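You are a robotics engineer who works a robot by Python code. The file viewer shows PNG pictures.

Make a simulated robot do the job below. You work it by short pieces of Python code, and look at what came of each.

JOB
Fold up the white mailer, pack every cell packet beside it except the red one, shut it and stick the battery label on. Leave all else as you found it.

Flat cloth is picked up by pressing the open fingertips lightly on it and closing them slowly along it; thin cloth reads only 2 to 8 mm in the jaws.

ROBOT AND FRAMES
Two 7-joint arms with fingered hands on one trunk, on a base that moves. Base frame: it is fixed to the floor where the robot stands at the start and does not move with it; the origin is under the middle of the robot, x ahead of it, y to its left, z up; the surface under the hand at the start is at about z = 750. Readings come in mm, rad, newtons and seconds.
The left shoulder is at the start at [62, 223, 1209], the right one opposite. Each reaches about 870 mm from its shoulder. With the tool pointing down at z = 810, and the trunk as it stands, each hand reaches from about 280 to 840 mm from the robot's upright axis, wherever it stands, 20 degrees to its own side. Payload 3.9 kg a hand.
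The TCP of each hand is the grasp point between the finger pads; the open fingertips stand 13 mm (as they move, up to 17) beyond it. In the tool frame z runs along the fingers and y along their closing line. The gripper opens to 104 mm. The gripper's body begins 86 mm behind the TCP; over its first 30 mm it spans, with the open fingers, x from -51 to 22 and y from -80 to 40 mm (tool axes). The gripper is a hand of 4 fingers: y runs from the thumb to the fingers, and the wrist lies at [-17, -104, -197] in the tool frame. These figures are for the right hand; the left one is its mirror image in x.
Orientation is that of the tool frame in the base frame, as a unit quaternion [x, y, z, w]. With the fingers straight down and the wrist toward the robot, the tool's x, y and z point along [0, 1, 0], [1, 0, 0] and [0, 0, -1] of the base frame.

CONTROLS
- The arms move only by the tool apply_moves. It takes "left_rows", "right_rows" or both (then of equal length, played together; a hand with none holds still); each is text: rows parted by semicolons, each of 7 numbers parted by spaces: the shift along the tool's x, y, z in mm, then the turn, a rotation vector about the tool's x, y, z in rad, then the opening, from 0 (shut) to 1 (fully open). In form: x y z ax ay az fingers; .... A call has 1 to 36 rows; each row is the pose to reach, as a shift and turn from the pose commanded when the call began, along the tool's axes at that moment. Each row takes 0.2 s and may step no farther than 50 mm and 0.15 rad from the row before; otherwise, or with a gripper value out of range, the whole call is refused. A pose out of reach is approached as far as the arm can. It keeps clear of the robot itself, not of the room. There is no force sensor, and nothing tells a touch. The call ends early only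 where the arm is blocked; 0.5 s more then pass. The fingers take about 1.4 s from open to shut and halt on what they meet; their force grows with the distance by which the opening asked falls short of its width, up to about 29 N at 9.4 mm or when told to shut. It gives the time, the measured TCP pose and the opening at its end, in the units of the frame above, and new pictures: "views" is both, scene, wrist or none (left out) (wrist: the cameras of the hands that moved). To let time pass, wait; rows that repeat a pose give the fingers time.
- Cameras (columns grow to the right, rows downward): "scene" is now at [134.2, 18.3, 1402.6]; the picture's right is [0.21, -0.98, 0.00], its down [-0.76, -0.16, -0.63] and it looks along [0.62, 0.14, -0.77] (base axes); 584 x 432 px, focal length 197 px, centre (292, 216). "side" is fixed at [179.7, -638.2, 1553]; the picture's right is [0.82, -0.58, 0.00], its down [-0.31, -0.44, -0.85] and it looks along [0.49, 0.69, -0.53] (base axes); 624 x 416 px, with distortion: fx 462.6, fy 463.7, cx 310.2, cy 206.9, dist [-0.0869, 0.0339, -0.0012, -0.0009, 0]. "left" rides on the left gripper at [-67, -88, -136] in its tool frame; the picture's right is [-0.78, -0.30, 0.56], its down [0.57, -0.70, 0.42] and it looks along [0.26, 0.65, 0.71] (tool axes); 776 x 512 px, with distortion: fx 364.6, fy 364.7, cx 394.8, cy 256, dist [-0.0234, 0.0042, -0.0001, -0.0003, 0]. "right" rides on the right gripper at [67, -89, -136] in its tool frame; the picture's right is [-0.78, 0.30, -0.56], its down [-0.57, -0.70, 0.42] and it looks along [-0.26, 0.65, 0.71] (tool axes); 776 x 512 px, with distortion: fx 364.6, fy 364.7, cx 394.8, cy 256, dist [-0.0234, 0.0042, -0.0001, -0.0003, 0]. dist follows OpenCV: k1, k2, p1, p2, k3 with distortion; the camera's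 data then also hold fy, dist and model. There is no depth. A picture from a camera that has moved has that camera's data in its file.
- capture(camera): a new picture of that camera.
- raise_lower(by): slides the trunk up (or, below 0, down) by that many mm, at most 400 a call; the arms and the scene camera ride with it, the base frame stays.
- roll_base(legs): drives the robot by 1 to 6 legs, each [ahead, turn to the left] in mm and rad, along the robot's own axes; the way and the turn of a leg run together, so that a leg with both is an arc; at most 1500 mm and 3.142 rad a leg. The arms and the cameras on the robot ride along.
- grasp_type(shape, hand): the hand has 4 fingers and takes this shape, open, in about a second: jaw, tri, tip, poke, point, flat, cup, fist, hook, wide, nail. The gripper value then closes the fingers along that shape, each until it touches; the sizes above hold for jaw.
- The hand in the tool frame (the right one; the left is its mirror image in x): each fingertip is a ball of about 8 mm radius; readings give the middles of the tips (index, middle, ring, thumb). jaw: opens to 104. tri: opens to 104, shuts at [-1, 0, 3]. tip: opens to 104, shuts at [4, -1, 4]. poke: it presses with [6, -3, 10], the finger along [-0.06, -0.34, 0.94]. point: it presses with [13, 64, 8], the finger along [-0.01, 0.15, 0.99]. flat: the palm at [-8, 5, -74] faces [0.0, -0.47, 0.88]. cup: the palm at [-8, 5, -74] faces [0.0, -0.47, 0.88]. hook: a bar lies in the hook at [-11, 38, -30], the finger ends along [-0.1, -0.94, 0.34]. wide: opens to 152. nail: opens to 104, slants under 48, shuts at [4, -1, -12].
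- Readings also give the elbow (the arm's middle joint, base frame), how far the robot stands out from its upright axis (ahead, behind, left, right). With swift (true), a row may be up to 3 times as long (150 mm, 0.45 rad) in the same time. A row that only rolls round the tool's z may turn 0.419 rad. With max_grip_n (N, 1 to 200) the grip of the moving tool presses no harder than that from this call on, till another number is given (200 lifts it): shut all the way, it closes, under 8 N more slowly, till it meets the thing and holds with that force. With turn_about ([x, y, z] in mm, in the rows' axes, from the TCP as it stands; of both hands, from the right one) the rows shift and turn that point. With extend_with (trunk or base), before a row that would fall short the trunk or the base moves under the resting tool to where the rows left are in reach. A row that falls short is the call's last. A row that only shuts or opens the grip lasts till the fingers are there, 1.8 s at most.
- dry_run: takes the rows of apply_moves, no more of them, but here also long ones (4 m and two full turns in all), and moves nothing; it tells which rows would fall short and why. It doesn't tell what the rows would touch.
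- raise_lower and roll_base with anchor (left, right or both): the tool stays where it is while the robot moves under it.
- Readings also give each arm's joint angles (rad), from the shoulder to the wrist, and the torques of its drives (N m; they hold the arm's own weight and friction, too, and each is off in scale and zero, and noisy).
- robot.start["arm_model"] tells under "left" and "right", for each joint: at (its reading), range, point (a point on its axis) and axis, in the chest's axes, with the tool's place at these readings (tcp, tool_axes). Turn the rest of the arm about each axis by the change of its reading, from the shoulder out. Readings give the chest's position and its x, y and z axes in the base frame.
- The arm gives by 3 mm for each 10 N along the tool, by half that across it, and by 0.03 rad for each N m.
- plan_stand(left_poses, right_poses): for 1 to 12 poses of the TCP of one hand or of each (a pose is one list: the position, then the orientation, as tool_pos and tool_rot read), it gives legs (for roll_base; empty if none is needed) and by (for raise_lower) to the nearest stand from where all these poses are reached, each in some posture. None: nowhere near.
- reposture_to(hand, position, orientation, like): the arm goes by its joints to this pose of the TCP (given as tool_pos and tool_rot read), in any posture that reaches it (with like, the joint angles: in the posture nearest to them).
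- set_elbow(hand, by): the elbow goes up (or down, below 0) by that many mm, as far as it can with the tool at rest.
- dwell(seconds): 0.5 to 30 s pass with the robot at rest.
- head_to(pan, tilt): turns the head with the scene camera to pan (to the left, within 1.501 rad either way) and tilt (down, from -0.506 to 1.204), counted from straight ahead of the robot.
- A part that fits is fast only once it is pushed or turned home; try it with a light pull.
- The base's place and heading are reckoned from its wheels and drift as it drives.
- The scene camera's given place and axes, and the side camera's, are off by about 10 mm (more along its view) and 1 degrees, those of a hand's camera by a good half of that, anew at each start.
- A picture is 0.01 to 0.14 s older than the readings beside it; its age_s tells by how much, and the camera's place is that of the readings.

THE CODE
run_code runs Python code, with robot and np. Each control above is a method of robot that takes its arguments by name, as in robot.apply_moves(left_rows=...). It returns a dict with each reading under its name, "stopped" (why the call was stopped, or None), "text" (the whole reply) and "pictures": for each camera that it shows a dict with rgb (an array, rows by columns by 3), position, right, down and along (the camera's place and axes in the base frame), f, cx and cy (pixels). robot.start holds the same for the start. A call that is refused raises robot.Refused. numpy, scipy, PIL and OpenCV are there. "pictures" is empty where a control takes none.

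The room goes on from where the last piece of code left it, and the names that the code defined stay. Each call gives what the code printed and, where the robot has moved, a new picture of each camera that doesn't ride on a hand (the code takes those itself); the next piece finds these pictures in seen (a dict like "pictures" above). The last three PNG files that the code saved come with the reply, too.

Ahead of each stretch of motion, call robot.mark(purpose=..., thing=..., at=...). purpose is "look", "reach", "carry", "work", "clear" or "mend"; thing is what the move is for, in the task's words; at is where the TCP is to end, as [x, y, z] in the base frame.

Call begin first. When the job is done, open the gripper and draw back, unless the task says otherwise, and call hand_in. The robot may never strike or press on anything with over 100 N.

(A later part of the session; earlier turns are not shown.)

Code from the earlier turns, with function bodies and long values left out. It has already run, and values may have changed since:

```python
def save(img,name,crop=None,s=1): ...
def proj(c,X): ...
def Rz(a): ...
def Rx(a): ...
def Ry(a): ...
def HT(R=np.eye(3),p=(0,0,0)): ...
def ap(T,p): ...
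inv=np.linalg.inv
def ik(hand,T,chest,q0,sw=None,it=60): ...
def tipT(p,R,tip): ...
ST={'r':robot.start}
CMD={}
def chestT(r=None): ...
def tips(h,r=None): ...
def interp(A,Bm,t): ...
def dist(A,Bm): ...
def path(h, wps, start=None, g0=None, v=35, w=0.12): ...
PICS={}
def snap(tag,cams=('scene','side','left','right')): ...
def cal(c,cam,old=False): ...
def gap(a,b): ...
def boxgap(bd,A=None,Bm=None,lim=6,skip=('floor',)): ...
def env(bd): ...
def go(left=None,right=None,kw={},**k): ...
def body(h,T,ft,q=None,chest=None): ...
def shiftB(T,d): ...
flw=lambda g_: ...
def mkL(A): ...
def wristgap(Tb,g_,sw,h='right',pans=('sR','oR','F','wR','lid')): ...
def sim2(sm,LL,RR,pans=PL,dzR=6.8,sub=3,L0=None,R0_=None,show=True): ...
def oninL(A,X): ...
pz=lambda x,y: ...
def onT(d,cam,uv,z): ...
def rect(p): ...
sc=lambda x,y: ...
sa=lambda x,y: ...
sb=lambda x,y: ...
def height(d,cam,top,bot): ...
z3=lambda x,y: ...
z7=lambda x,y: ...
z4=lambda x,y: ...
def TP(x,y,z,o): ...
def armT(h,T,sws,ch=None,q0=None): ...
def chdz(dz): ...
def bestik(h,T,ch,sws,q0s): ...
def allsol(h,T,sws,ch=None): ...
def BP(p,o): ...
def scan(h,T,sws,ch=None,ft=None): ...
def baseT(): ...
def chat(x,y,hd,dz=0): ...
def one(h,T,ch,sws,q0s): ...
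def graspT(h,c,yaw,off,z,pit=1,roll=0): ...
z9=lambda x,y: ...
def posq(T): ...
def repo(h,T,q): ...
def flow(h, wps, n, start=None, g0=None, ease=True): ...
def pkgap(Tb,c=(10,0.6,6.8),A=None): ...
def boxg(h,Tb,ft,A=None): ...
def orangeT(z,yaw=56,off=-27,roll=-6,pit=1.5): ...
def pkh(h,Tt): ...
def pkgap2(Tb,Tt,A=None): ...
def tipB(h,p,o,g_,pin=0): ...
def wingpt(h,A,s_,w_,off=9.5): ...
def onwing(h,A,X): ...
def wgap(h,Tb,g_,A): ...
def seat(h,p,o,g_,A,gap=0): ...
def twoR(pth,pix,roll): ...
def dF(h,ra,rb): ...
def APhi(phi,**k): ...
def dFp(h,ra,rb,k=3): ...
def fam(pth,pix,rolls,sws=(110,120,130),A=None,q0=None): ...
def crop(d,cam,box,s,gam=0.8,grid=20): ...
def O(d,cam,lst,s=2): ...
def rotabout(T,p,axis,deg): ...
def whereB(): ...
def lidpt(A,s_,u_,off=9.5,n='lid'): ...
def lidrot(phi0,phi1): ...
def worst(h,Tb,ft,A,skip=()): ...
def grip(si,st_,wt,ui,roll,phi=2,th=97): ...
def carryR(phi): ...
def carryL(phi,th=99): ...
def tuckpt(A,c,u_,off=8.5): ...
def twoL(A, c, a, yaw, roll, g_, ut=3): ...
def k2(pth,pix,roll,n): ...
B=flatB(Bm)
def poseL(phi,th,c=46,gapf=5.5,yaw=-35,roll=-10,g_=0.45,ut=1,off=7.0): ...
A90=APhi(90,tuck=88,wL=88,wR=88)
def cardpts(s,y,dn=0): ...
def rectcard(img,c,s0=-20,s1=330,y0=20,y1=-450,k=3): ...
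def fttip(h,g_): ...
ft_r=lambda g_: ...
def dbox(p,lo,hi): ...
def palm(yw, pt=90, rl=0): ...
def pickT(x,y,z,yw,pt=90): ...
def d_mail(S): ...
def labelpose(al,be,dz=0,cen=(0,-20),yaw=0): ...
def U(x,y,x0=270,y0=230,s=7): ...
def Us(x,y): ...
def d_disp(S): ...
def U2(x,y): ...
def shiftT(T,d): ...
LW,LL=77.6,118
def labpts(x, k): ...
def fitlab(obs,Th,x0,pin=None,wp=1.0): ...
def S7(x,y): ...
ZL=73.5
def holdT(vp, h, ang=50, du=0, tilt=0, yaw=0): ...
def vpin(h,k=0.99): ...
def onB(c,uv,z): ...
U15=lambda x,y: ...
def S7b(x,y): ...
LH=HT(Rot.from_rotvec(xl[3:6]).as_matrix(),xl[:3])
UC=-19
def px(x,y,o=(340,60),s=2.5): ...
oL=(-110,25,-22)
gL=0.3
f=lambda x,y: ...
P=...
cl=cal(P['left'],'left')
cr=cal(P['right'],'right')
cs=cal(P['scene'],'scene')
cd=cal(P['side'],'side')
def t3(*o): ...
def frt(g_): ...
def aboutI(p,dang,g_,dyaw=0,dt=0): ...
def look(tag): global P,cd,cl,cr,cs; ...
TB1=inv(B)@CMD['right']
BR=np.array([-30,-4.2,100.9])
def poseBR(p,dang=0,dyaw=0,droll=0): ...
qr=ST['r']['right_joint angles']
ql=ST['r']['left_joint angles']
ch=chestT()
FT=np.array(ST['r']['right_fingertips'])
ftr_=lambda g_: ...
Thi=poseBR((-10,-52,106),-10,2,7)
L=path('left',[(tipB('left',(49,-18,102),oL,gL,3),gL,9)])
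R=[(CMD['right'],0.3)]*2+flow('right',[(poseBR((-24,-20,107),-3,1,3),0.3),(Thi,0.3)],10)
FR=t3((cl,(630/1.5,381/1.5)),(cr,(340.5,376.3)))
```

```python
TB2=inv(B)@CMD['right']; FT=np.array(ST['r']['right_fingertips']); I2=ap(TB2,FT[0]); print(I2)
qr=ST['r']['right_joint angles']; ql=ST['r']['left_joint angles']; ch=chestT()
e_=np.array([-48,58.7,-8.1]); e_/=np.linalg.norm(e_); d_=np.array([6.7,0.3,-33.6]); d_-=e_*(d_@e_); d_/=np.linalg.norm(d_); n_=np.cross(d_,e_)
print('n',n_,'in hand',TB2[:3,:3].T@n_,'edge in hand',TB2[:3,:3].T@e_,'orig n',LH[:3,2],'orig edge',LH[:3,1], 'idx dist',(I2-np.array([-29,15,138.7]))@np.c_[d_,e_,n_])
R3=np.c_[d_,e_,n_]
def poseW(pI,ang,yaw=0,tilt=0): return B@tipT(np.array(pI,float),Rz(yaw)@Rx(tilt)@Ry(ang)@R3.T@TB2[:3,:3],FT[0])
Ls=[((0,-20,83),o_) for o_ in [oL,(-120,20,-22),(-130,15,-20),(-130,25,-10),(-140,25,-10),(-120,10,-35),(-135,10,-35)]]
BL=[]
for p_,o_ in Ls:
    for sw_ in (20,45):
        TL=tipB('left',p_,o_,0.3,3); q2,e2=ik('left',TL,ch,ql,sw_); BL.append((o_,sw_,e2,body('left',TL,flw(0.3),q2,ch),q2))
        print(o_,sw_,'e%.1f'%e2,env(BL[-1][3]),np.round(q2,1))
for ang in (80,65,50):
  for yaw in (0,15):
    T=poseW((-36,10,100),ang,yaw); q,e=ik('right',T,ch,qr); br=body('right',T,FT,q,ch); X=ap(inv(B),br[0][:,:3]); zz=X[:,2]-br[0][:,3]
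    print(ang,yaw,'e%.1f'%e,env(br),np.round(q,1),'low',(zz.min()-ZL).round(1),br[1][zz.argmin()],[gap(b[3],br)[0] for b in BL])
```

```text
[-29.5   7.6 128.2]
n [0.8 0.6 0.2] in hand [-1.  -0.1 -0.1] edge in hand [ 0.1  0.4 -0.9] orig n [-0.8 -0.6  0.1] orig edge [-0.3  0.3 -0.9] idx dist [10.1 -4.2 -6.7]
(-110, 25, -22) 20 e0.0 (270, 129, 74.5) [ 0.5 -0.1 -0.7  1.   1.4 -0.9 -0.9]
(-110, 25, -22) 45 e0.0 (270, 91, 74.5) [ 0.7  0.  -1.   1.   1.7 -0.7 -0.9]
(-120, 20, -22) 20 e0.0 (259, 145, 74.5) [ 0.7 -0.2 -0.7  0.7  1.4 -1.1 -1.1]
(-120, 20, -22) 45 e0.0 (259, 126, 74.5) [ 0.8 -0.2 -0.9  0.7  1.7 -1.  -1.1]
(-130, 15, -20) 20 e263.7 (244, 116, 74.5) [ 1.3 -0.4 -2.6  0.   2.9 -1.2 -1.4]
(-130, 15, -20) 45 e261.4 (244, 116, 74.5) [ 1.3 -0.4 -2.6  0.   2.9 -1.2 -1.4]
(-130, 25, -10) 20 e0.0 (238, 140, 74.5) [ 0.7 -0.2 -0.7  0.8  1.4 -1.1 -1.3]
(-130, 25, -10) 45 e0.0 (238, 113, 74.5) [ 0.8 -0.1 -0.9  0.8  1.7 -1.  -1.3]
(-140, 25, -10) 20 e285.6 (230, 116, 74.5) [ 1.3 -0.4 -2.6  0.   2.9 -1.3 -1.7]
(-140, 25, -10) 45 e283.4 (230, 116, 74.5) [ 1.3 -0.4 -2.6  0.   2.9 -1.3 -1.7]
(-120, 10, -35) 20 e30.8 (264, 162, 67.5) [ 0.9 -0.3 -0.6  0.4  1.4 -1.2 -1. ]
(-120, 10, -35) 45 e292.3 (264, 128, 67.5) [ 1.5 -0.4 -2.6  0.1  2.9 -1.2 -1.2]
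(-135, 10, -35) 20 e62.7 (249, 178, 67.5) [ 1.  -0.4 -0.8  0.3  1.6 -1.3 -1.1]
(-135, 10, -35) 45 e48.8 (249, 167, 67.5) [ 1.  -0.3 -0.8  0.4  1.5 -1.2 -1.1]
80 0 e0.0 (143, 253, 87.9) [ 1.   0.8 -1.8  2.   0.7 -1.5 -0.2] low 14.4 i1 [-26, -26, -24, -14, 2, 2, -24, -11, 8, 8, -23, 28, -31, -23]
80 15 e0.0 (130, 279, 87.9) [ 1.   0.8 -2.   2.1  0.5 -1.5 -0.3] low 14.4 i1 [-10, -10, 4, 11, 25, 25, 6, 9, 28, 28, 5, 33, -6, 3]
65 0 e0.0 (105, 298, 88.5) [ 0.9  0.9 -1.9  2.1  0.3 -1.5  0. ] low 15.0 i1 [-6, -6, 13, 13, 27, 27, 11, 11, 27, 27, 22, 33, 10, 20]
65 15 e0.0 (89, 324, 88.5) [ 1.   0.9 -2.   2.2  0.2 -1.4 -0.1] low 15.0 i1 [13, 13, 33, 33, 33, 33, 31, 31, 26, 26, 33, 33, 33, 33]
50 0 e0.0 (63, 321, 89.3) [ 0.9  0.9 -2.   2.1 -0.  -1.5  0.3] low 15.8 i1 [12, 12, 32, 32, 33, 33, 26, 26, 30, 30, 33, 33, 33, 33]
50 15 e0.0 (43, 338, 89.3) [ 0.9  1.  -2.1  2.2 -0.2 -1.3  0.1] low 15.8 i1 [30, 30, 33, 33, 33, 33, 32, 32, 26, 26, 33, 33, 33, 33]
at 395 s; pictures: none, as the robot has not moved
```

```python
UE=UC+1.5+LW/2   # left edge of the label, as the hand cameras see it
def poseA(hI,ang,vfar=61.5,du=0,yaw=-1,k=1.0):
    # index centre hI above the lid; row 3 at slope ang; far edge resting at vfar
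    a=np.radians(ang); hh=hI+6.7*np.cos(a)-29.2*np.sin(a)   # height of the hinge 2/3
    vh=vfar-np.sqrt(78.7**2-hh**2)*k
    return poseW((vh-29.2*np.cos(a)-6.7*np.sin(a),UE-4.2+du,ZL+hI),ang,yaw)
Tfree=poseA(80,50); print(ap(inv(B)@Tfree,FT)[[0,3]].round(0), dist(CMD['right'],Tfree))
q,e=ik('right',Tfree,ch,qr); br=body('right',Tfree,FT,q,ch); print(e,env(br),np.round(q,1))
Tl=poseA(23,60); q,e=ik('right',Tl,ch,qr); br2=body('right',Tl,FT,q,ch); print(ap(inv(B)@Tl,FT)[[0,3]].round(0),e,env(br2),np.round(q,1))
for p_ in [(80,-18,108),(75,-10,115),(85,0,105),(40,-19,83),(0,-19,83)]:
  for o_ in [oL,(-116,22,-22),(-120,25,-15),(-125,30,-10),(-110,10,-22)]:
    TL=tipB('left',p_,o_,0.3,3); q2,e2=ik('left',TL,ch,ql); bl=body('left',TL,flw(0.3),q2,ch)
    print(p_,o_,'e%.1f'%e2,gap(bl,br),gap(bl,br2),env(bl),np.round(q2,1))
```

```text
[[-11.  17. 154.]
 [-28.  -2. 195.]] (np.float64(26.252741711998706), np.float64(0.8627163534624965))
6.877859041511187e-05 (108, 294, 142.8) [ 0.9  1.  -1.9  2.3  0.1 -1.6  0.2]
[[-38.  17.  96.]
 [-47.  -2. 140.]] 0.016637356335101126 (90, 309, 85.2) [ 0.9  0.9 -1.9  2.1  0.2 -1.5  0.1]
(80, -18, 108) (-110, 25, -22) e0.0 (46, 'cam', 'palm') (84, 'cam', 'palm') (336, 82, 99.5) [ 0.9 -0.  -0.9  0.7  1.9 -0.9 -1.1]
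(80, -18, 108) (-116, 22, -22) e4.4 (59, 'cam', 'palm') (86, 't2', 'r1') (329, 99, 99.5) [ 0.9 -0.2 -0.6  0.5  1.6 -1.1 -1.2]
(80, -18, 108) (-120, 25, -15) e0.0 (53, 'cam', 'palm') (86, 't2', 'r1') (319, 97, 99.5) [ 0.9 -0.1 -0.9  0.6  1.9 -1.  -1.3]
(80, -18, 108) (-125, 30, -10) e0.0 (59, 'cam', 'palm') (85, 't2', 'r1') (312, 94, 99.5) [ 0.9 -0.1 -0.8  0.5  1.9 -1.1 -1.5]
(80, -18, 108) (-110, 10, -22) e0.5 (57, 'cam', 'palm') (86, 'tT', 'r1') (333, 115, 99.5) [ 1.1 -0.2 -0.7  0.4  1.6 -1.  -1. ]
(75, -10, 115) (-110, 25, -22) e0.0 (44, 'cam', 'palm') (77, 't2', 'r1') (328, 64, 106.5) [ 0.8  0.1 -0.9  0.9  1.9 -0.8 -1. ]
(75, -10, 115) (-116, 22, -22) e0.0 (56, 'cam', 'palm') (77, 'tT', 'r1') (322, 88, 106.5) [ 0.9 -0.  -0.9  0.7  1.9 -1.  -1.1]
(75, -10, 115) (-120, 25, -15) e0.0 (51, 'cam', 'palm') (77, 't2', 'r1') (312, 75, 106.5) [ 0.9  0.  -0.9  0.8  1.9 -1.  -1.2]
(75, -10, 115) (-125, 30, -10) e0.0 (57, 'cam', 'palm') (76, 't2', 'r1') (305, 77, 106.5) [ 0.8  0.  -0.9  0.8  1.9 -1.  -1.4]
(75, -10, 115) (-110, 10, -22) e0.0 (55, 'cam', 'palm') (77, 'tT', 'r1') (324, 87, 106.5) [ 1.  -0.  -1.1  0.7  1.8 -0.9 -0.9]
(85, 0, 105) (-110, 25, -22) e0.0 (53, 'cam', 'palm') (81, 't2', 'r1') (340, 65, 96.5) [ 0.8  0.1 -0.9  0.8  1.9 -0.9 -1.1]
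(85, 0, 105) (-116, 22, -22) e0.0 (64, 'cam', 'palm') (81, 'tT', 'r1') (333, 83, 96.5) [ 0.9 -0.1 -0.9  0.6  1.9 -1.  -1.2]
(85, 0, 105) (-120, 25, -15) e0.0 (61, 'cam', 'palm') (81, 't2', 'r1') (323, 76, 96.5) [ 0.9  0.  -0.9  0.7  1.9 -1.  -1.3]
(85, 0, 105) (-125, 30, -10) e0.0 (65, 'palm', 'r1') (81, 't2', 'r1') (316, 79, 96.5) [ 0.9  0.  -0.8  0.7  1.9 -1.1 -1.5]
(85, 0, 105) (-110, 10, -22) e0.0 (57, 'cam', 'palm') (81, 'tT', 'r1') (336, 90, 96.5) [ 1.  -0.  -1.   0.7  1.8 -1.  -0.9]
(40, -19, 83) (-110, 25, -22) e0.0 (4, 'cam', 'palm') (38, 'cam', 'palm') (307, 91, 74.5) [ 0.8 -0.  -1.   0.8  1.9 -0.8 -1.1]
(40, -19, 83) (-116, 22, -22) e0.0 (16, 'cam', 'palm') (51, 'cam', 'palm') (300, 125, 74.5) [ 0.9 -0.2 -0.9  0.5  1.9 -1.  -1.2]
(40, -19, 83) (-120, 25, -15) e0.0 (13, 'cam', 'palm') (43, 'cam', 'palm') (289, 102, 74.5) [ 0.8 -0.1 -0.9  0.7  1.9 -0.9 -1.3]
(40, -19, 83) (-125, 30, -10) e0.0 (25, 'cam', 'palm') (45, 'cam', 'palm') (281, 105, 74.5) [ 0.8 -0.1 -0.9  0.7  1.9 -1.  -1.5]
(40, -19, 83) (-110, 10, -22) e0.0 (14, 'cam', 'palm') (51, 'cam', 'palm') (304, 121, 74.5) [ 1.  -0.1 -1.1  0.6  1.8 -0.9 -0.9]
(0, -19, 83) (-110, 25, -22) e0.0 (-32, 'cam', 'palm') (1, 'cam', 'palm') (270, 83, 74.5) [ 0.7  0.  -1.1  1.   1.8 -0.7 -1. ]
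(0, -19, 83) (-116, 22, -22) e0.0 (-24, 'cam', 'palm') (14, 'cam', 'palm') (263, 100, 74.5) [ 0.8 -0.  -1.   0.8  1.8 -0.8 -1. ]
(0, -19, 83) (-120, 25, -15) e0.0 (-23, 'cam', 'palm') (6, 'cam', 'palm') (252, 91, 74.5) [ 0.8 -0.  -1.   0.9  1.8 -0.8 -1.1]
(0, -19, 83) (-125, 30, -10) e0.0 (-5, 'cam', 'palm') (9, 'cam', 'palm') (244, 95, 74.5) [ 0.7 -0.  -1.   0.9  1.9 -0.9 -1.4]
(0, -19, 83) (-110, 10, -22) e0.0 (-10, 'cam', 'palm') (18, 'cam', 'palm') (267, 98, 74.5) [ 0.9 -0.  -1.2  0.9  1.7 -0.8 -0.7]
at 395 s; pictures: none, as the robot has not moved
```

```python
oL2=(-115,20,-23)
L=flow('left',[(tipB('left',(62,-20,110),(-112,23,-22),gL,3),gL),(tipB('left',(82,-12,110),oL2,gL,3),gL)],5)
Tm=interp(CMD['right'],Tfree,0.35); Tm=B@tipT(np.array([-27,6,146.]),(inv(B)@Tm)[:3,:3],FT[0])
R=[(CMD['right'],0.3)]*1+flow('right',[(Tm,0.3),(Tfree,0.3)],12)
robot.mark(purpose='mend',thing='battery label',at=Tfree[:3,3].tolist())
if go(L,R,ftl=flw,ftr=ftr_,box=False,every=3,lim=(50,55,30)):
    look('lab7'); save(P['right']['rgb'],'b.png',s=1.5)
```

```text
left max step 9 mm 0.041 rad
right max step 7 mm 0.081 rad
 2 hh(89, i2, tT) | l e0 sw60 j6 -1.0 j7 -1.1 env(324, 95, 102.1)  | r e0 sw95 j6 -1.5 j7 -0.4 env(111, 326, 120.5) 
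 5 hh(94, iT, iT) | l e1 sw178 j6 -1.1 j7 -1.2 env(331, 94, 101.5)  | r e0 sw92 j6 -1.5 j7 -0.2 env(111, 322, 131.2) 
 8 hh(82, cam, palm) | l e1 sw178 j6 -1.1 j7 -1.2 env(331, 94, 101.5)  | r e0 sw89 j6 -1.5 j7 0.0 env(110, 309, 137.1) 
11 hh(64, cam, palm) | l e1 sw178 j6 -1.1 j7 -1.2 env(331, 94, 101.5)  | r e0 sw85 j6 -1.6 j7 0.2 env(108, 296, 142.2) 
12 hh(62, cam, palm) | l e1 sw178 j6 -1.1 j7 -1.2 env(331, 94, 101.5)  | r e0 sw85 j6 -1.6 j7 0.2 env(108, 294, 142.8) 
DRY 13 ['every row is in reach']
left wide w 46.4 tcp [ 73.8 -40.1 122.5] err [-0.6  0.6  0.2] 0.006 sw -155 clr 396 95 q [1.056, -0.237, -0.531, 0.257, 1.625, -1.114, -1.278]
   tips [[54.2, -63.8, 132.2], [72.4, -73.1, 124.2], [91.0, -81.8, 119.7], [81.0, -10.5, 109.3]]
right tip w 34.1 tcp [-15.5  10.4 177.2] err [ 0.2 -0.2 -0. ] 0.003 sw 85 clr 108 316 q [0.951, 0.949, -1.934, 2.262, 0.094, -1.569, 0.201]
   tips [[-10.5, 18.4, 155.3], [-15.8, 49.4, 205.2], [-2.2, 52.9, 220.3], [-27.6, -2.3, 194.6]]
at 399 s; pictures: scene, side, a.png, c.png, b.png
```

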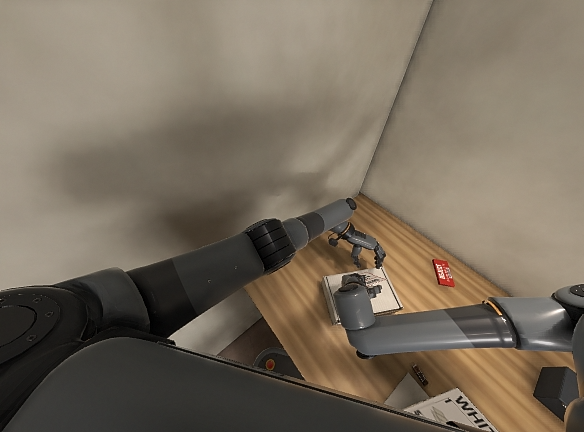

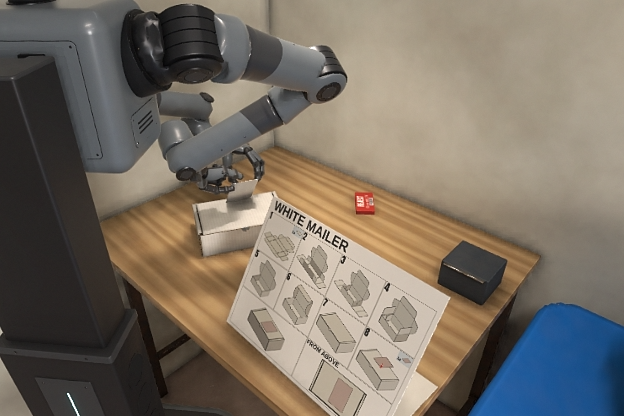

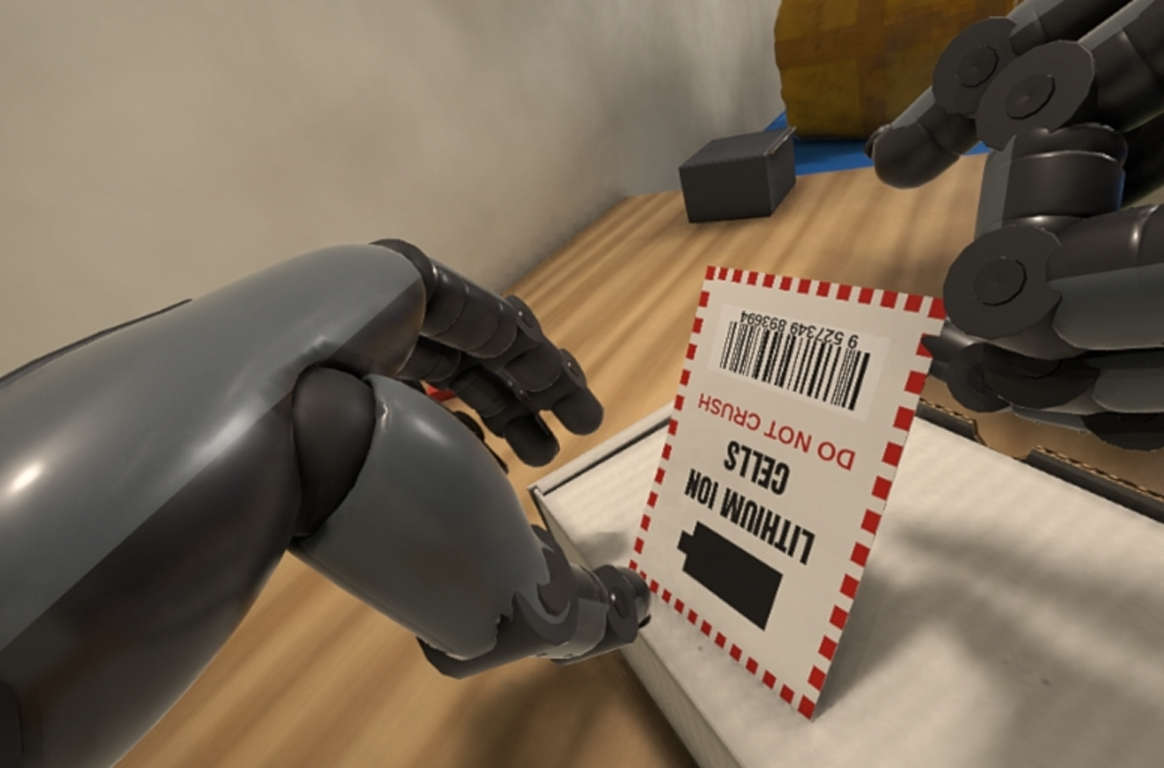

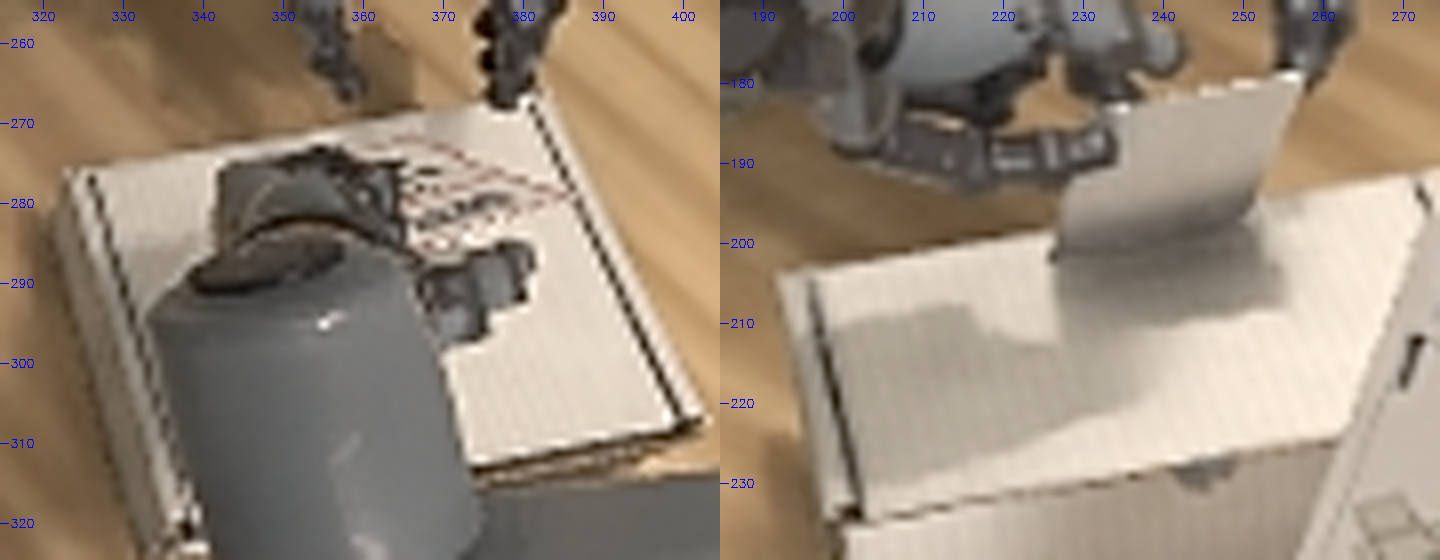

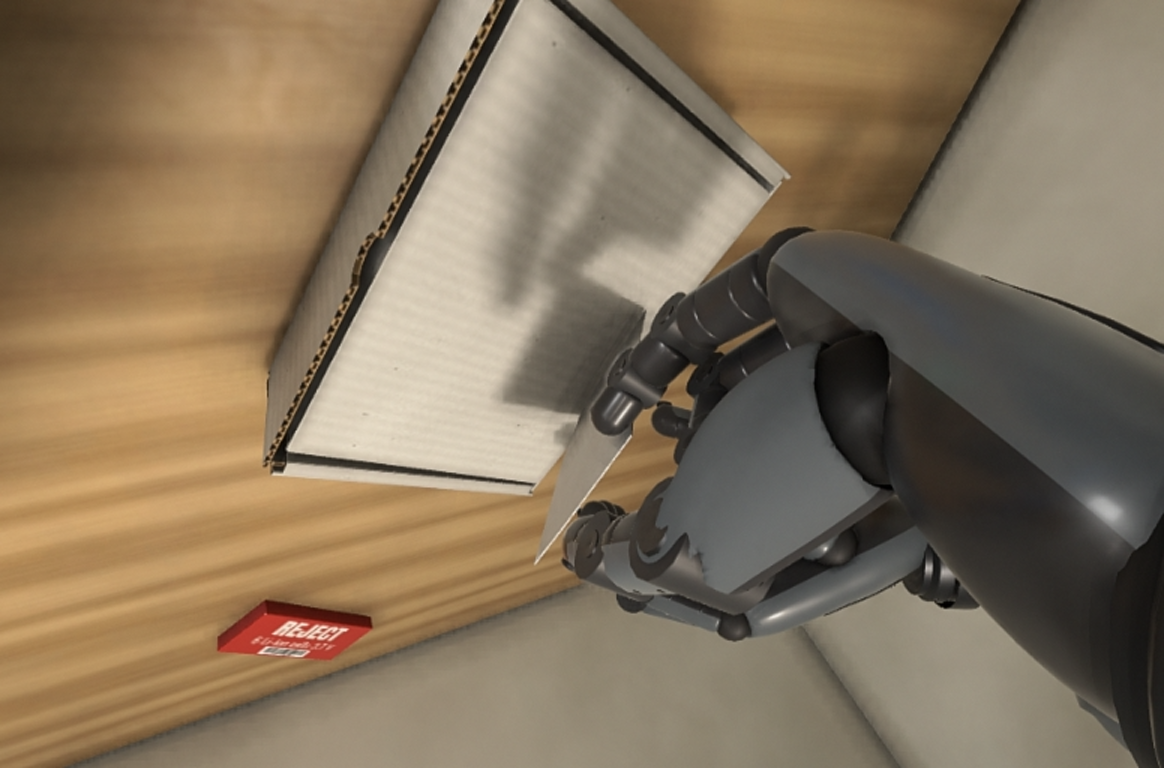

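```python
print('front right',t3((cl,(707/1.5,266/1.5)),(cr,(535/1.5,565/1.5))), t3((cl,(707/1.5,266/1.5)),(cr,(535/1.5,565/1.5)),(cd,(257.8,178.5))))
print('front left',t3((cl,(945/1.5,299/1.5)),(cr,(632/1.5,432/1.5))))
print('far left',t3((cl,(811/1.5,720/1.5)),(cr,(644/1.5,308/1.5))),onB(cl,[(811/1.5,720/1.5)],74),onB(cr,[(644/1.5,308/1.5)],74))
print('far right',t3((cl,(628/1.5,563/1.5)),(cs,(366,271.5))),t3((cl,(628/1.5,563/1.5)),(cd,(251.3,196))),[onB(cl,[(628/1.5,563/1.5)],z) for z in (74,78,82)])
print('L hinge',onB(cl,[(545/1.5,497/1.5),(737/1.5,760/1.5)],73.5),'R hinge',onB(cr,[(769/1.5,194/1.5),(680/1.5,285/1.5),(533/1.5,486/1.5)],73.5),'R lid corners',onB(cr,[(287/1.5,452/1.5)],73.5))
save(crop(P,'left',(340,300,620,512),4.5,grid=20),'a.png'); save(crop(P,'right',(330,180,470,390),5,grid=10),'b.png'); save(crop(P,'side',(215,170,270,220),18,grid=5),'c.png')
```

```text
front right (array([ -1.8, -53.2, 166.2]), array([0.2, 0.2])) (array([ -2. , -53.8, 165.9]), array([0.3, 0.6, 0.5]))
front left (array([-10.2,  21.7, 168. ]), array([1.8, 1.8]))
far left (array([53.2, 31.6, 75.5]), array([0.5, 0.5])) [[52.6 30.5]] [[54.5 31.6]]
far right (array([ 62.9, -42.5,  79.7]), array([0.5, 0.5])) (array([ 62.3, -45.7,  76.6]), array([0.1, 0.1])) [array([[ 61.6, -47.7]]), array([[ 62.6, -44.4]]), array([[ 63.6, -41.2]])]
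L hinge [[  70.1 -105.3]
 [  74.8   25.5]] R hinge [[  77.2  110.1]
 [  66.2   50.5]
 [  71.7 -107. ]] R lid corners [[-75.2 -97.4]]
at 399 s; pictures: a.png, b.png, c.png
```

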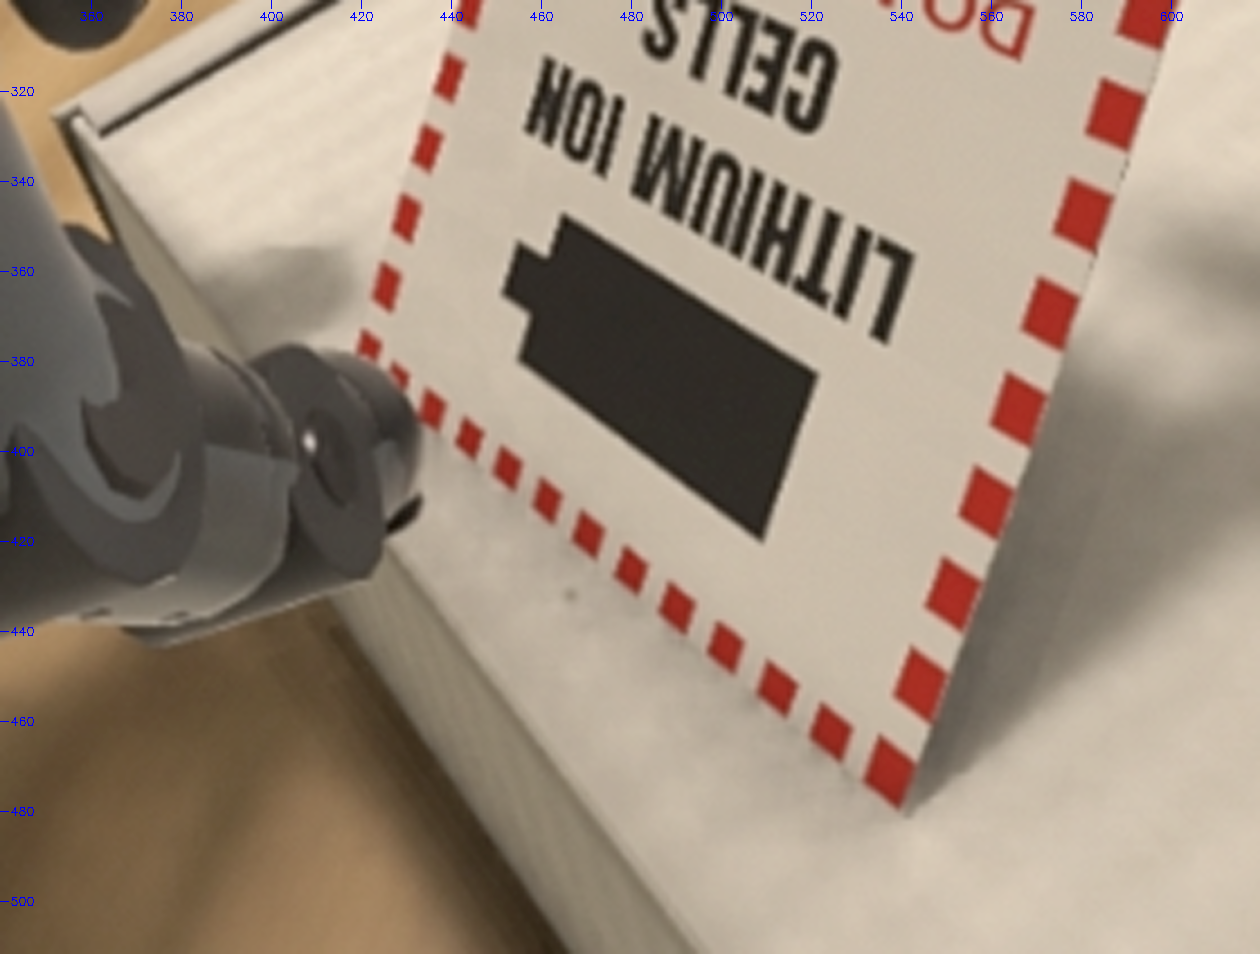

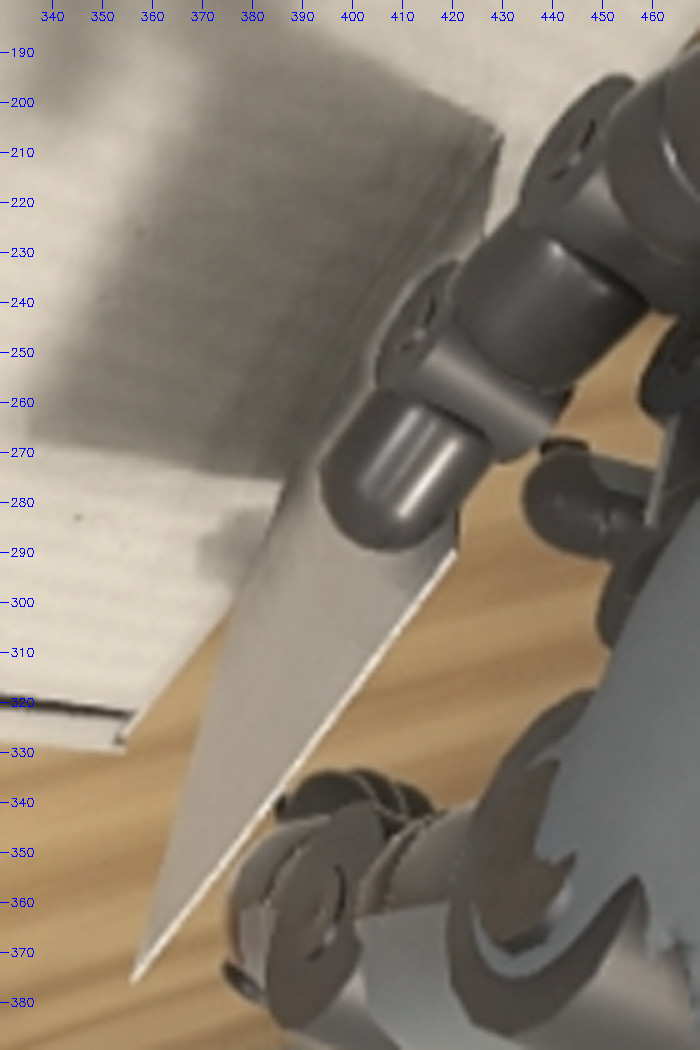

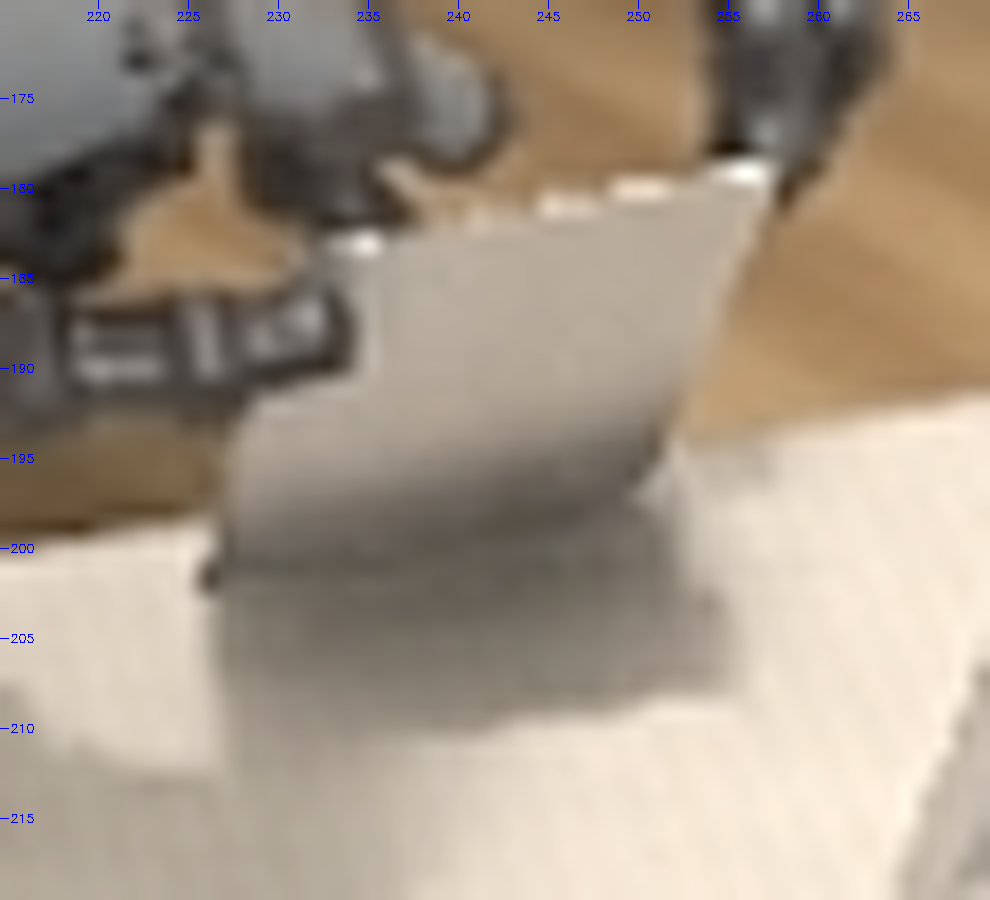

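```python
TB3=inv(B)@CMD['right']; FT=np.array(ST['r']['right_fingertips']); ftr_=lambda g_:FT
qr=ST['r']['right_joint angles']; ql=ST['r']['left_joint angles']; ch=chestT()
Q=np.array([[-10,22,168],[-2,-53.5,166],[53.3,31.3,74.5],[62,-46,76.]])
d_=(Q[2]+Q[3]-Q[0]-Q[1]); d_/=np.linalg.norm(d_); e_=Q[0]+Q[2]-Q[1]-Q[3]; e_-=d_*(e_@d_); e_/=np.linalg.norm(e_); R3=np.c_[d_,e_,np.cross(d_,e_)]
LH2=inv(TB3)@HT(R3,Q[0]); print(R3,'slope',np.degrees(np.arcsin(-d_[2])))
RW=38.3
def poseH(hh,ang=55,vfar=58,ufar=20.3,yaw=-1.5,k=1.0,dv=0,du=0):
    # hinge 2/3 hh above the lid, far-left corner at (vfar,ufar)
    Rl=Rz(yaw)@Ry(ang); hp=np.array([vfar+dv,ufar+du,ZL+0.5+hh])-Rz(yaw)@np.array([np.sqrt((2*RW)**2-hh**2)*k,0,0])
    return B@HT(Rl,hp-Rl@np.array([RW,0,0]))@inv(LH2)
for hh,ang in [(65,55),(45,55),(20,55),(2,55),(2,50),(2,60)]:
    T=poseH(hh,ang); q,e=ik('right',T,ch,qr); br=body('right',T,FT,q,ch); X=ap(inv(B),br[0][:,:3]); zz=X[:,2]-br[0][:,3]
    print(hh,ang,ap(inv(B)@T,FT)[[0,3]].round(0).tolist(),'e%.1f'%e,env(br),np.round(q,1),'low',(zz.min()-ZL).round(1),br[1][zz.argmin()],gap(body('left',CMD['left'],flw(0.3),ql,ch),br))
    if hh==2:
        for o_ in [(-115,20,-23),(-120,20,-25),(-125,20,-20),(-120,12,-25),(-125,25,-25)]:
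            s=''
            for p_ in [(40,-18,83),(8,-18,83),(8,-42,83),(40,7,83),(8,5,83)]:
                TL=tipB('left',p_,o_,0.3,3); q2,e2=ik('left',TL,ch,PICS['lab6']['r']['left_joint angles']); bl=body('left',TL,flw(0.3),q2,ch); s+=' e%.0f %s w%d'%(e2,gap(bl,br)[:2],env(bl)[1])
            print('    ',o_,s,boxgap(bl,A90,lim=8),ap(inv(B)@TL,flw(0.3))[:3,2].round(0))
```

```text
[[ 0.6 -0.1  0.8]
 [ 0.1  1.   0.1]
 [-0.8  0.   0.6]] slope 55.01766721656204
65 55 [[-6.0, 19.0, 158.0], [-25.0, 1.0, 197.0]] e0.0 (120, 282, 143.8) [ 0.9  0.9 -1.9  2.2  0.2 -1.7  0.3] low 70.3 i1 (47, 'cam', 'palm')
45 55 [[-27.0, 19.0, 138.0], [-47.0, 1.0, 177.0]] e0.0 (98, 301, 123.8) [ 0.9  0.9 -1.9  2.2  0.1 -1.7  0.3] low 50.3 i1 (74, 'cam', 'palm')
20 55 [[-39.0, 19.0, 113.0], [-59.0, 2.0, 152.0]] e0.0 (79, 311, 98.8) [ 0.9  0.9 -1.9  2.2  0.1 -1.6  0.3] low 25.3 i1 (89, 't2', 'r1')
2 55 [[-42.0, 20.0, 95.0], [-61.0, 2.0, 134.0]] e0.0 (69, 314, 80.8) [ 0.8  0.8 -2.   2.1  0.1 -1.6  0.4] low 7.3 i1 (88, 'tT', 'r1')
     (-115, 20, -23)  e0 (59, 'cam') w132 e0 (32, 'cam') w103 e2 (39, 'cam') w159 e0 (48, 't1') w82 e0 (22, 't1') w76 {'lid': (0.0, 'tT')} [105.  97.  92.]
     (-120, 20, -25)  e24 (64, 't1') w140 e1 (42, 't1') w153 e29 (51, 'cam') w171 e0 (51, 't2') w118 e0 (25, 't1') w97 {'lid': (0.0, 'tT')} [105.  97.  91.]
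     (-125, 20, -20)  e21 (63, 't1') w144 e0 (41, 't1') w151 e27 (48, 'cam') w174 e0 (49, 't1') w114 e0 (24, 't1') w96 {'lid': (0.0, 'tT')} [105.  98.  94.]
     (-120, 12, -25)  e33 (65, 't1') w156 e14 (45, 't1') w167 e41 (48, 'arm') w182 e7 (51, 't2') w133 e0 (27, 't1') w113 {'lid': (0.0, 'tT')} [97. 89. 84.]
     (-125, 25, -25)  e33 (64, 't1') w137 e17 (42, 't1') w157 e38 (52, 'cam') w168 e14 (52, 't2') w116 e0 (26, 't1') w116 {'lid': (0.0, 'tT')} [110. 101.  96.]
2 50 [[-43.0, 20.0, 93.0], [-66.0, 2.0, 130.0]] e0.0 (55, 319, 79.6) [ 0.8  0.8 -2.   2.1 -0.1 -1.6  0.4] low 6.1 i1 (92, 'tT', 'r1')
     (-115, 20, -23)  e0 (65, 't1') w132 e0 (39, 'cam') w103 e2 (45, 'cam') w159 e0 (53, 't1') w82 e0 (26, 't1') w76 {'lid': (0.0, 'tT')} [105.  97.  92.]
     (-120, 20, -25)  e24 (67, 't1') w140 e1 (45, 't1') w153 e29 (57, 'cam') w171 e0 (55, 't2') w118 e0 (29, 't1') w97 {'lid': (0.0, 'tT')} [105.  97.  91.]
     (-125, 20, -20)  e21 (66, 't1') w144 e0 (43, 't1') w151 e27 (54, 'cam') w174 e0 (53, 't1') w114 e0 (27, 't1') w96 {'lid': (0.0, 'tT')} [105.  98.  94.]
     (-120, 12, -25)  e33 (68, 't1') w156 e14 (47, 't1') w167 e41 (64, 'tT') w182 e7 (55, 't2') w133 e0 (30, 't1') w113 {'lid': (0.0, 'tT')} [97. 89. 84.]
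     (-125, 25, -25)  e33 (68, 't1') w137 e17 (45, 't1') w157 e38 (57, 'cam') w168 e14 (56, 't2') w116 e0 (30, 't1') w116 {'lid': (0.0, 'tT')} [110. 101.  96.]
2 60 [[-40.0, 19.0, 97.0], [-56.0, 2.0, 138.0]] e0.0 (84, 305, 81.9) [ 0.9  0.8 -1.9  2.1  0.2 -1.6  0.3] low 8.4 i1 (84, 'tT', 'r1')
     (-115, 20, -23)  e0 (52, 'cam') w132 e0 (24, 'cam') w103 e2 (31, 'cam') w159 e0 (44, 't1') w82 e0 (19, 't1') w76 {'lid': (0.0, 'tT')} [105.  97.  92.]
     (-120, 20, -25)  e24 (60, 't1') w140 e1 (37, 'cam') w153 e29 (37, 'arm') w171 e0 (47, 't1') w118 e0 (22, 't1') w97 {'lid': (0.0, 'tT')} [105.  97.  91.]
     (-125, 20, -20)  e21 (59, 't1') w144 e0 (35, 'cam') w151 e27 (37, 'arm') w174 e0 (45, 't1') w114 e0 (20, 't1') w96 {'lid': (0.0, 'tT')} [105.  98.  94.]
     (-120, 12, -25)  e33 (54, 'arm') w156 e14 (42, 'arm') w167 e41 (30, 'arm') w182 e7 (47, 't2') w133 e0 (24, 't1') w113 {'lid': (0.0, 'tT')} [97. 89. 84.]
     (-125, 25, -25)  e33 (61, 't1') w137 e17 (39, 't1') w157 e38 (38, 'arm') w168 e14 (48, 't2') w116 e0 (23, 't1') w116 {'lid': (0.0, 'tT')} [110. 101.  96.]
at 399 s; pictures: none, as the robot has not moved
```

```python
T_a=shiftB(interp(CMD['right'],poseH(63),0.3),(0,0,3)); 
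R=flow('right',[(T_a,0.3),(poseH(65.5),0.3),(poseH(62),0.3),(poseH(56,k=0.995),0.3)],8)
robot.mark(purpose='mend',thing='battery label',at=R[-1][0][:3,3].tolist())
def look2(tag):
    global P,cl,cr,cs,cd
    P=snap(tag); cl,cr,cs,cd=[cal(P[c],c) for c in ('left','right','scene','side')]
    save(crop(P,'left',(330,140,776,512),2.8,grid=20),'a.png'); save(crop(P,'right',(160,0,560,420),2.8,grid=20),'b.png')
    save(np.hstack([crop(P,'scene',(315,255,405,325),8,grid=10),crop(P,'side',(185,170,275,240),8,grid=10)]),'c.png')
if go(None,R,ftl=flw,ftr=ftr_,box=False,every=0,lim=(50,55,30)): look2('lab8')
```

```text
right max step 7 mm 0.031 rad
DRY 8 ['every row is in reach']
right tip w 31.2 tcp [-23.   13.2 170.4] err [ 0.1  1.3 -0.3] 0.005 sw 81 clr 110 299 q [0.913, 0.89, -1.878, 2.222, 0.171, -1.665, 0.276]
   tips [[-17.2, 19.1, 146.4], [-17.9, 52.1, 198.1], [-3.9, 53.9, 213.1], [-36.7, 2.4, 188.0]]
at 401 s; pictures: scene, side, a.png, b.png, c.png
```

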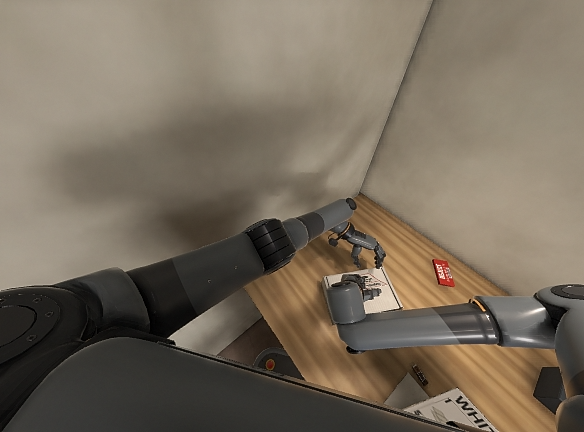

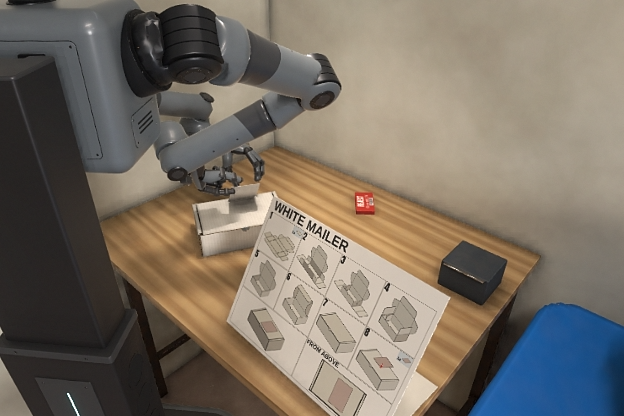

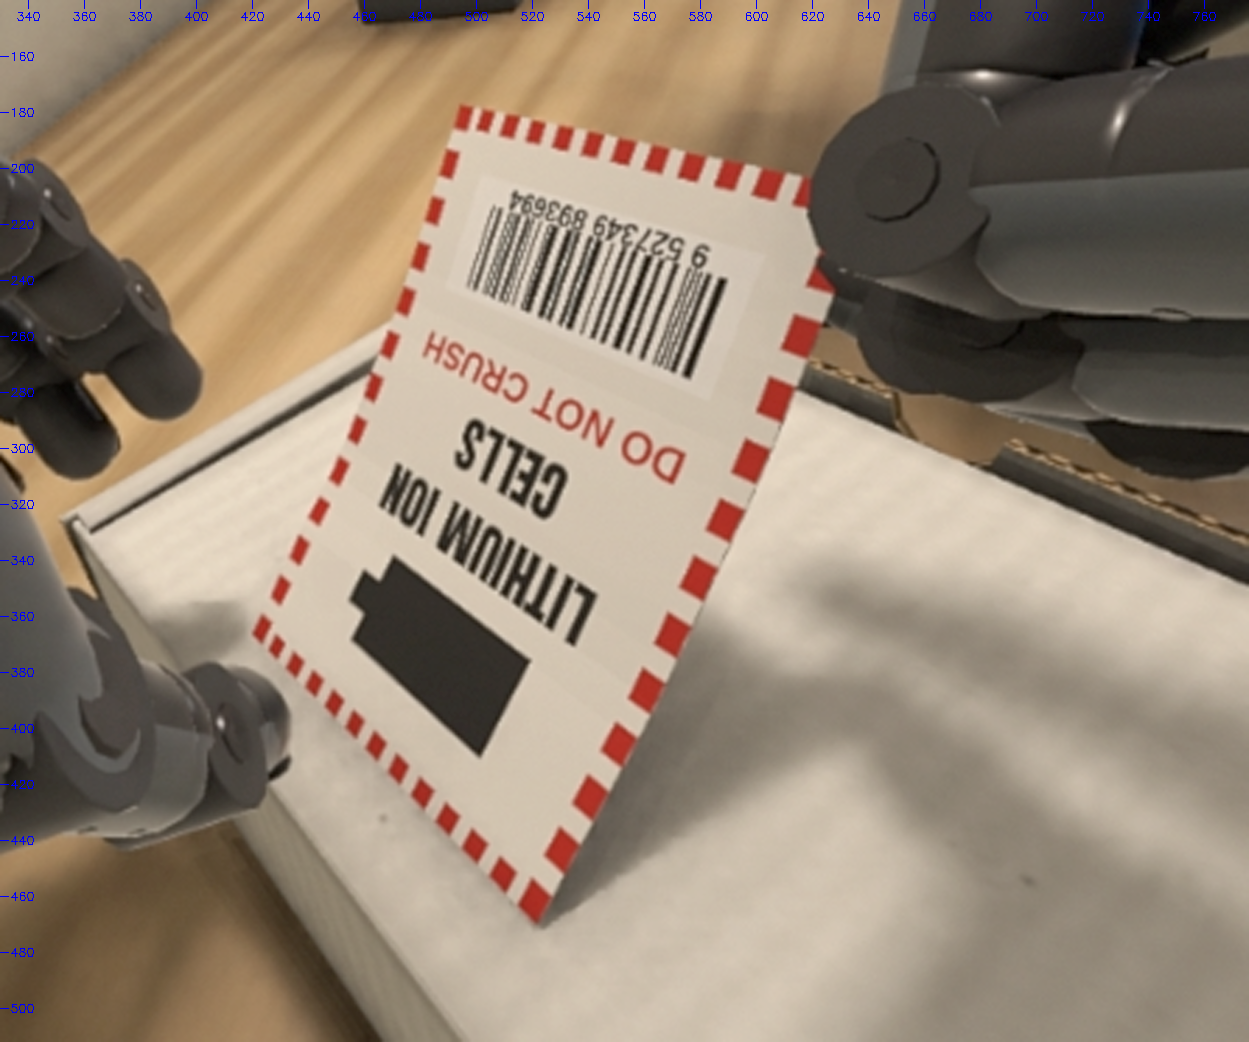

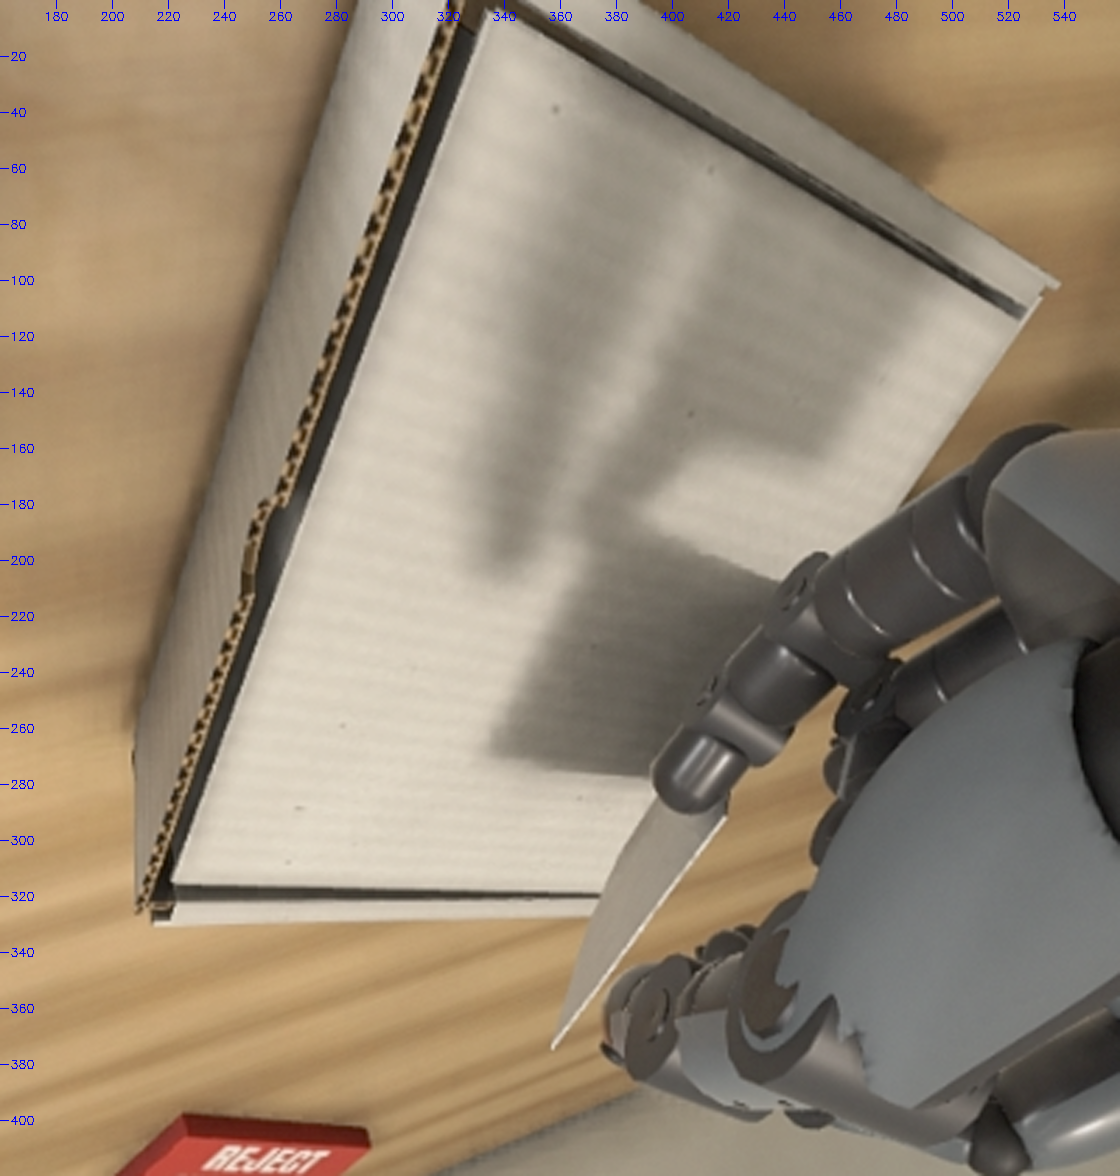

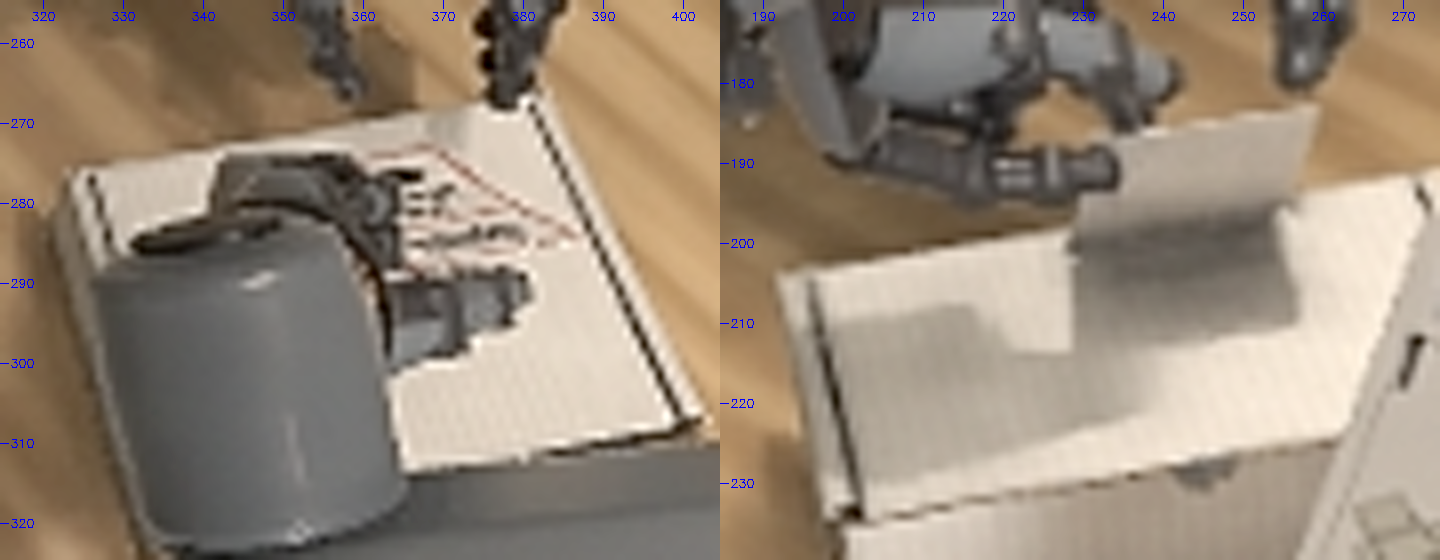

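```python
fa=lambda x,y:px(x,y,(330,140),2.8); fb=lambda x,y:px(x,y,(160,0),2.8)
print('far edge',onB(cl,[fa(540,927),fa(250,637)],74))
print('hinge',onB(cl,[fa(90,549),fa(465,1040),fa(265,785)],73.5),'lid right',onB(cl,[fa(92,535),fa(365,385)],73.5),'lid front',onB(cl,[fa(800,391),fa(1247,585)],73.5))
print('R lid',onB(cr,[fb(172,882),fb(484,10),fb(1018,320),fb(600,892)],73.5))
print('front right',t3((cl,fa(460,104)),(cr,fb(552,1050))))
```

```text
far edge [[ 55.5  23.6]
 [ 58.3 -52.2]]
hinge [[  72.8 -102.1]
 [  74.5   27.8]
 [  74.5  -23.2]] lid right [[  70.3 -106.1]
 [ -10.3  -99. ]] lid front [[-71.  -20.6]
 [-69.7  56.2]]
R lid [[ -77.8  -95.1]
 [ -73.8  112.6]
 [  74.   110.3]
 [  58.3 -102.5]]
front right (array([-17.1, -54.4, 158.9]), array([0.7, 0.7]))
at 401 s; pictures: none, as the robot has not moved
```

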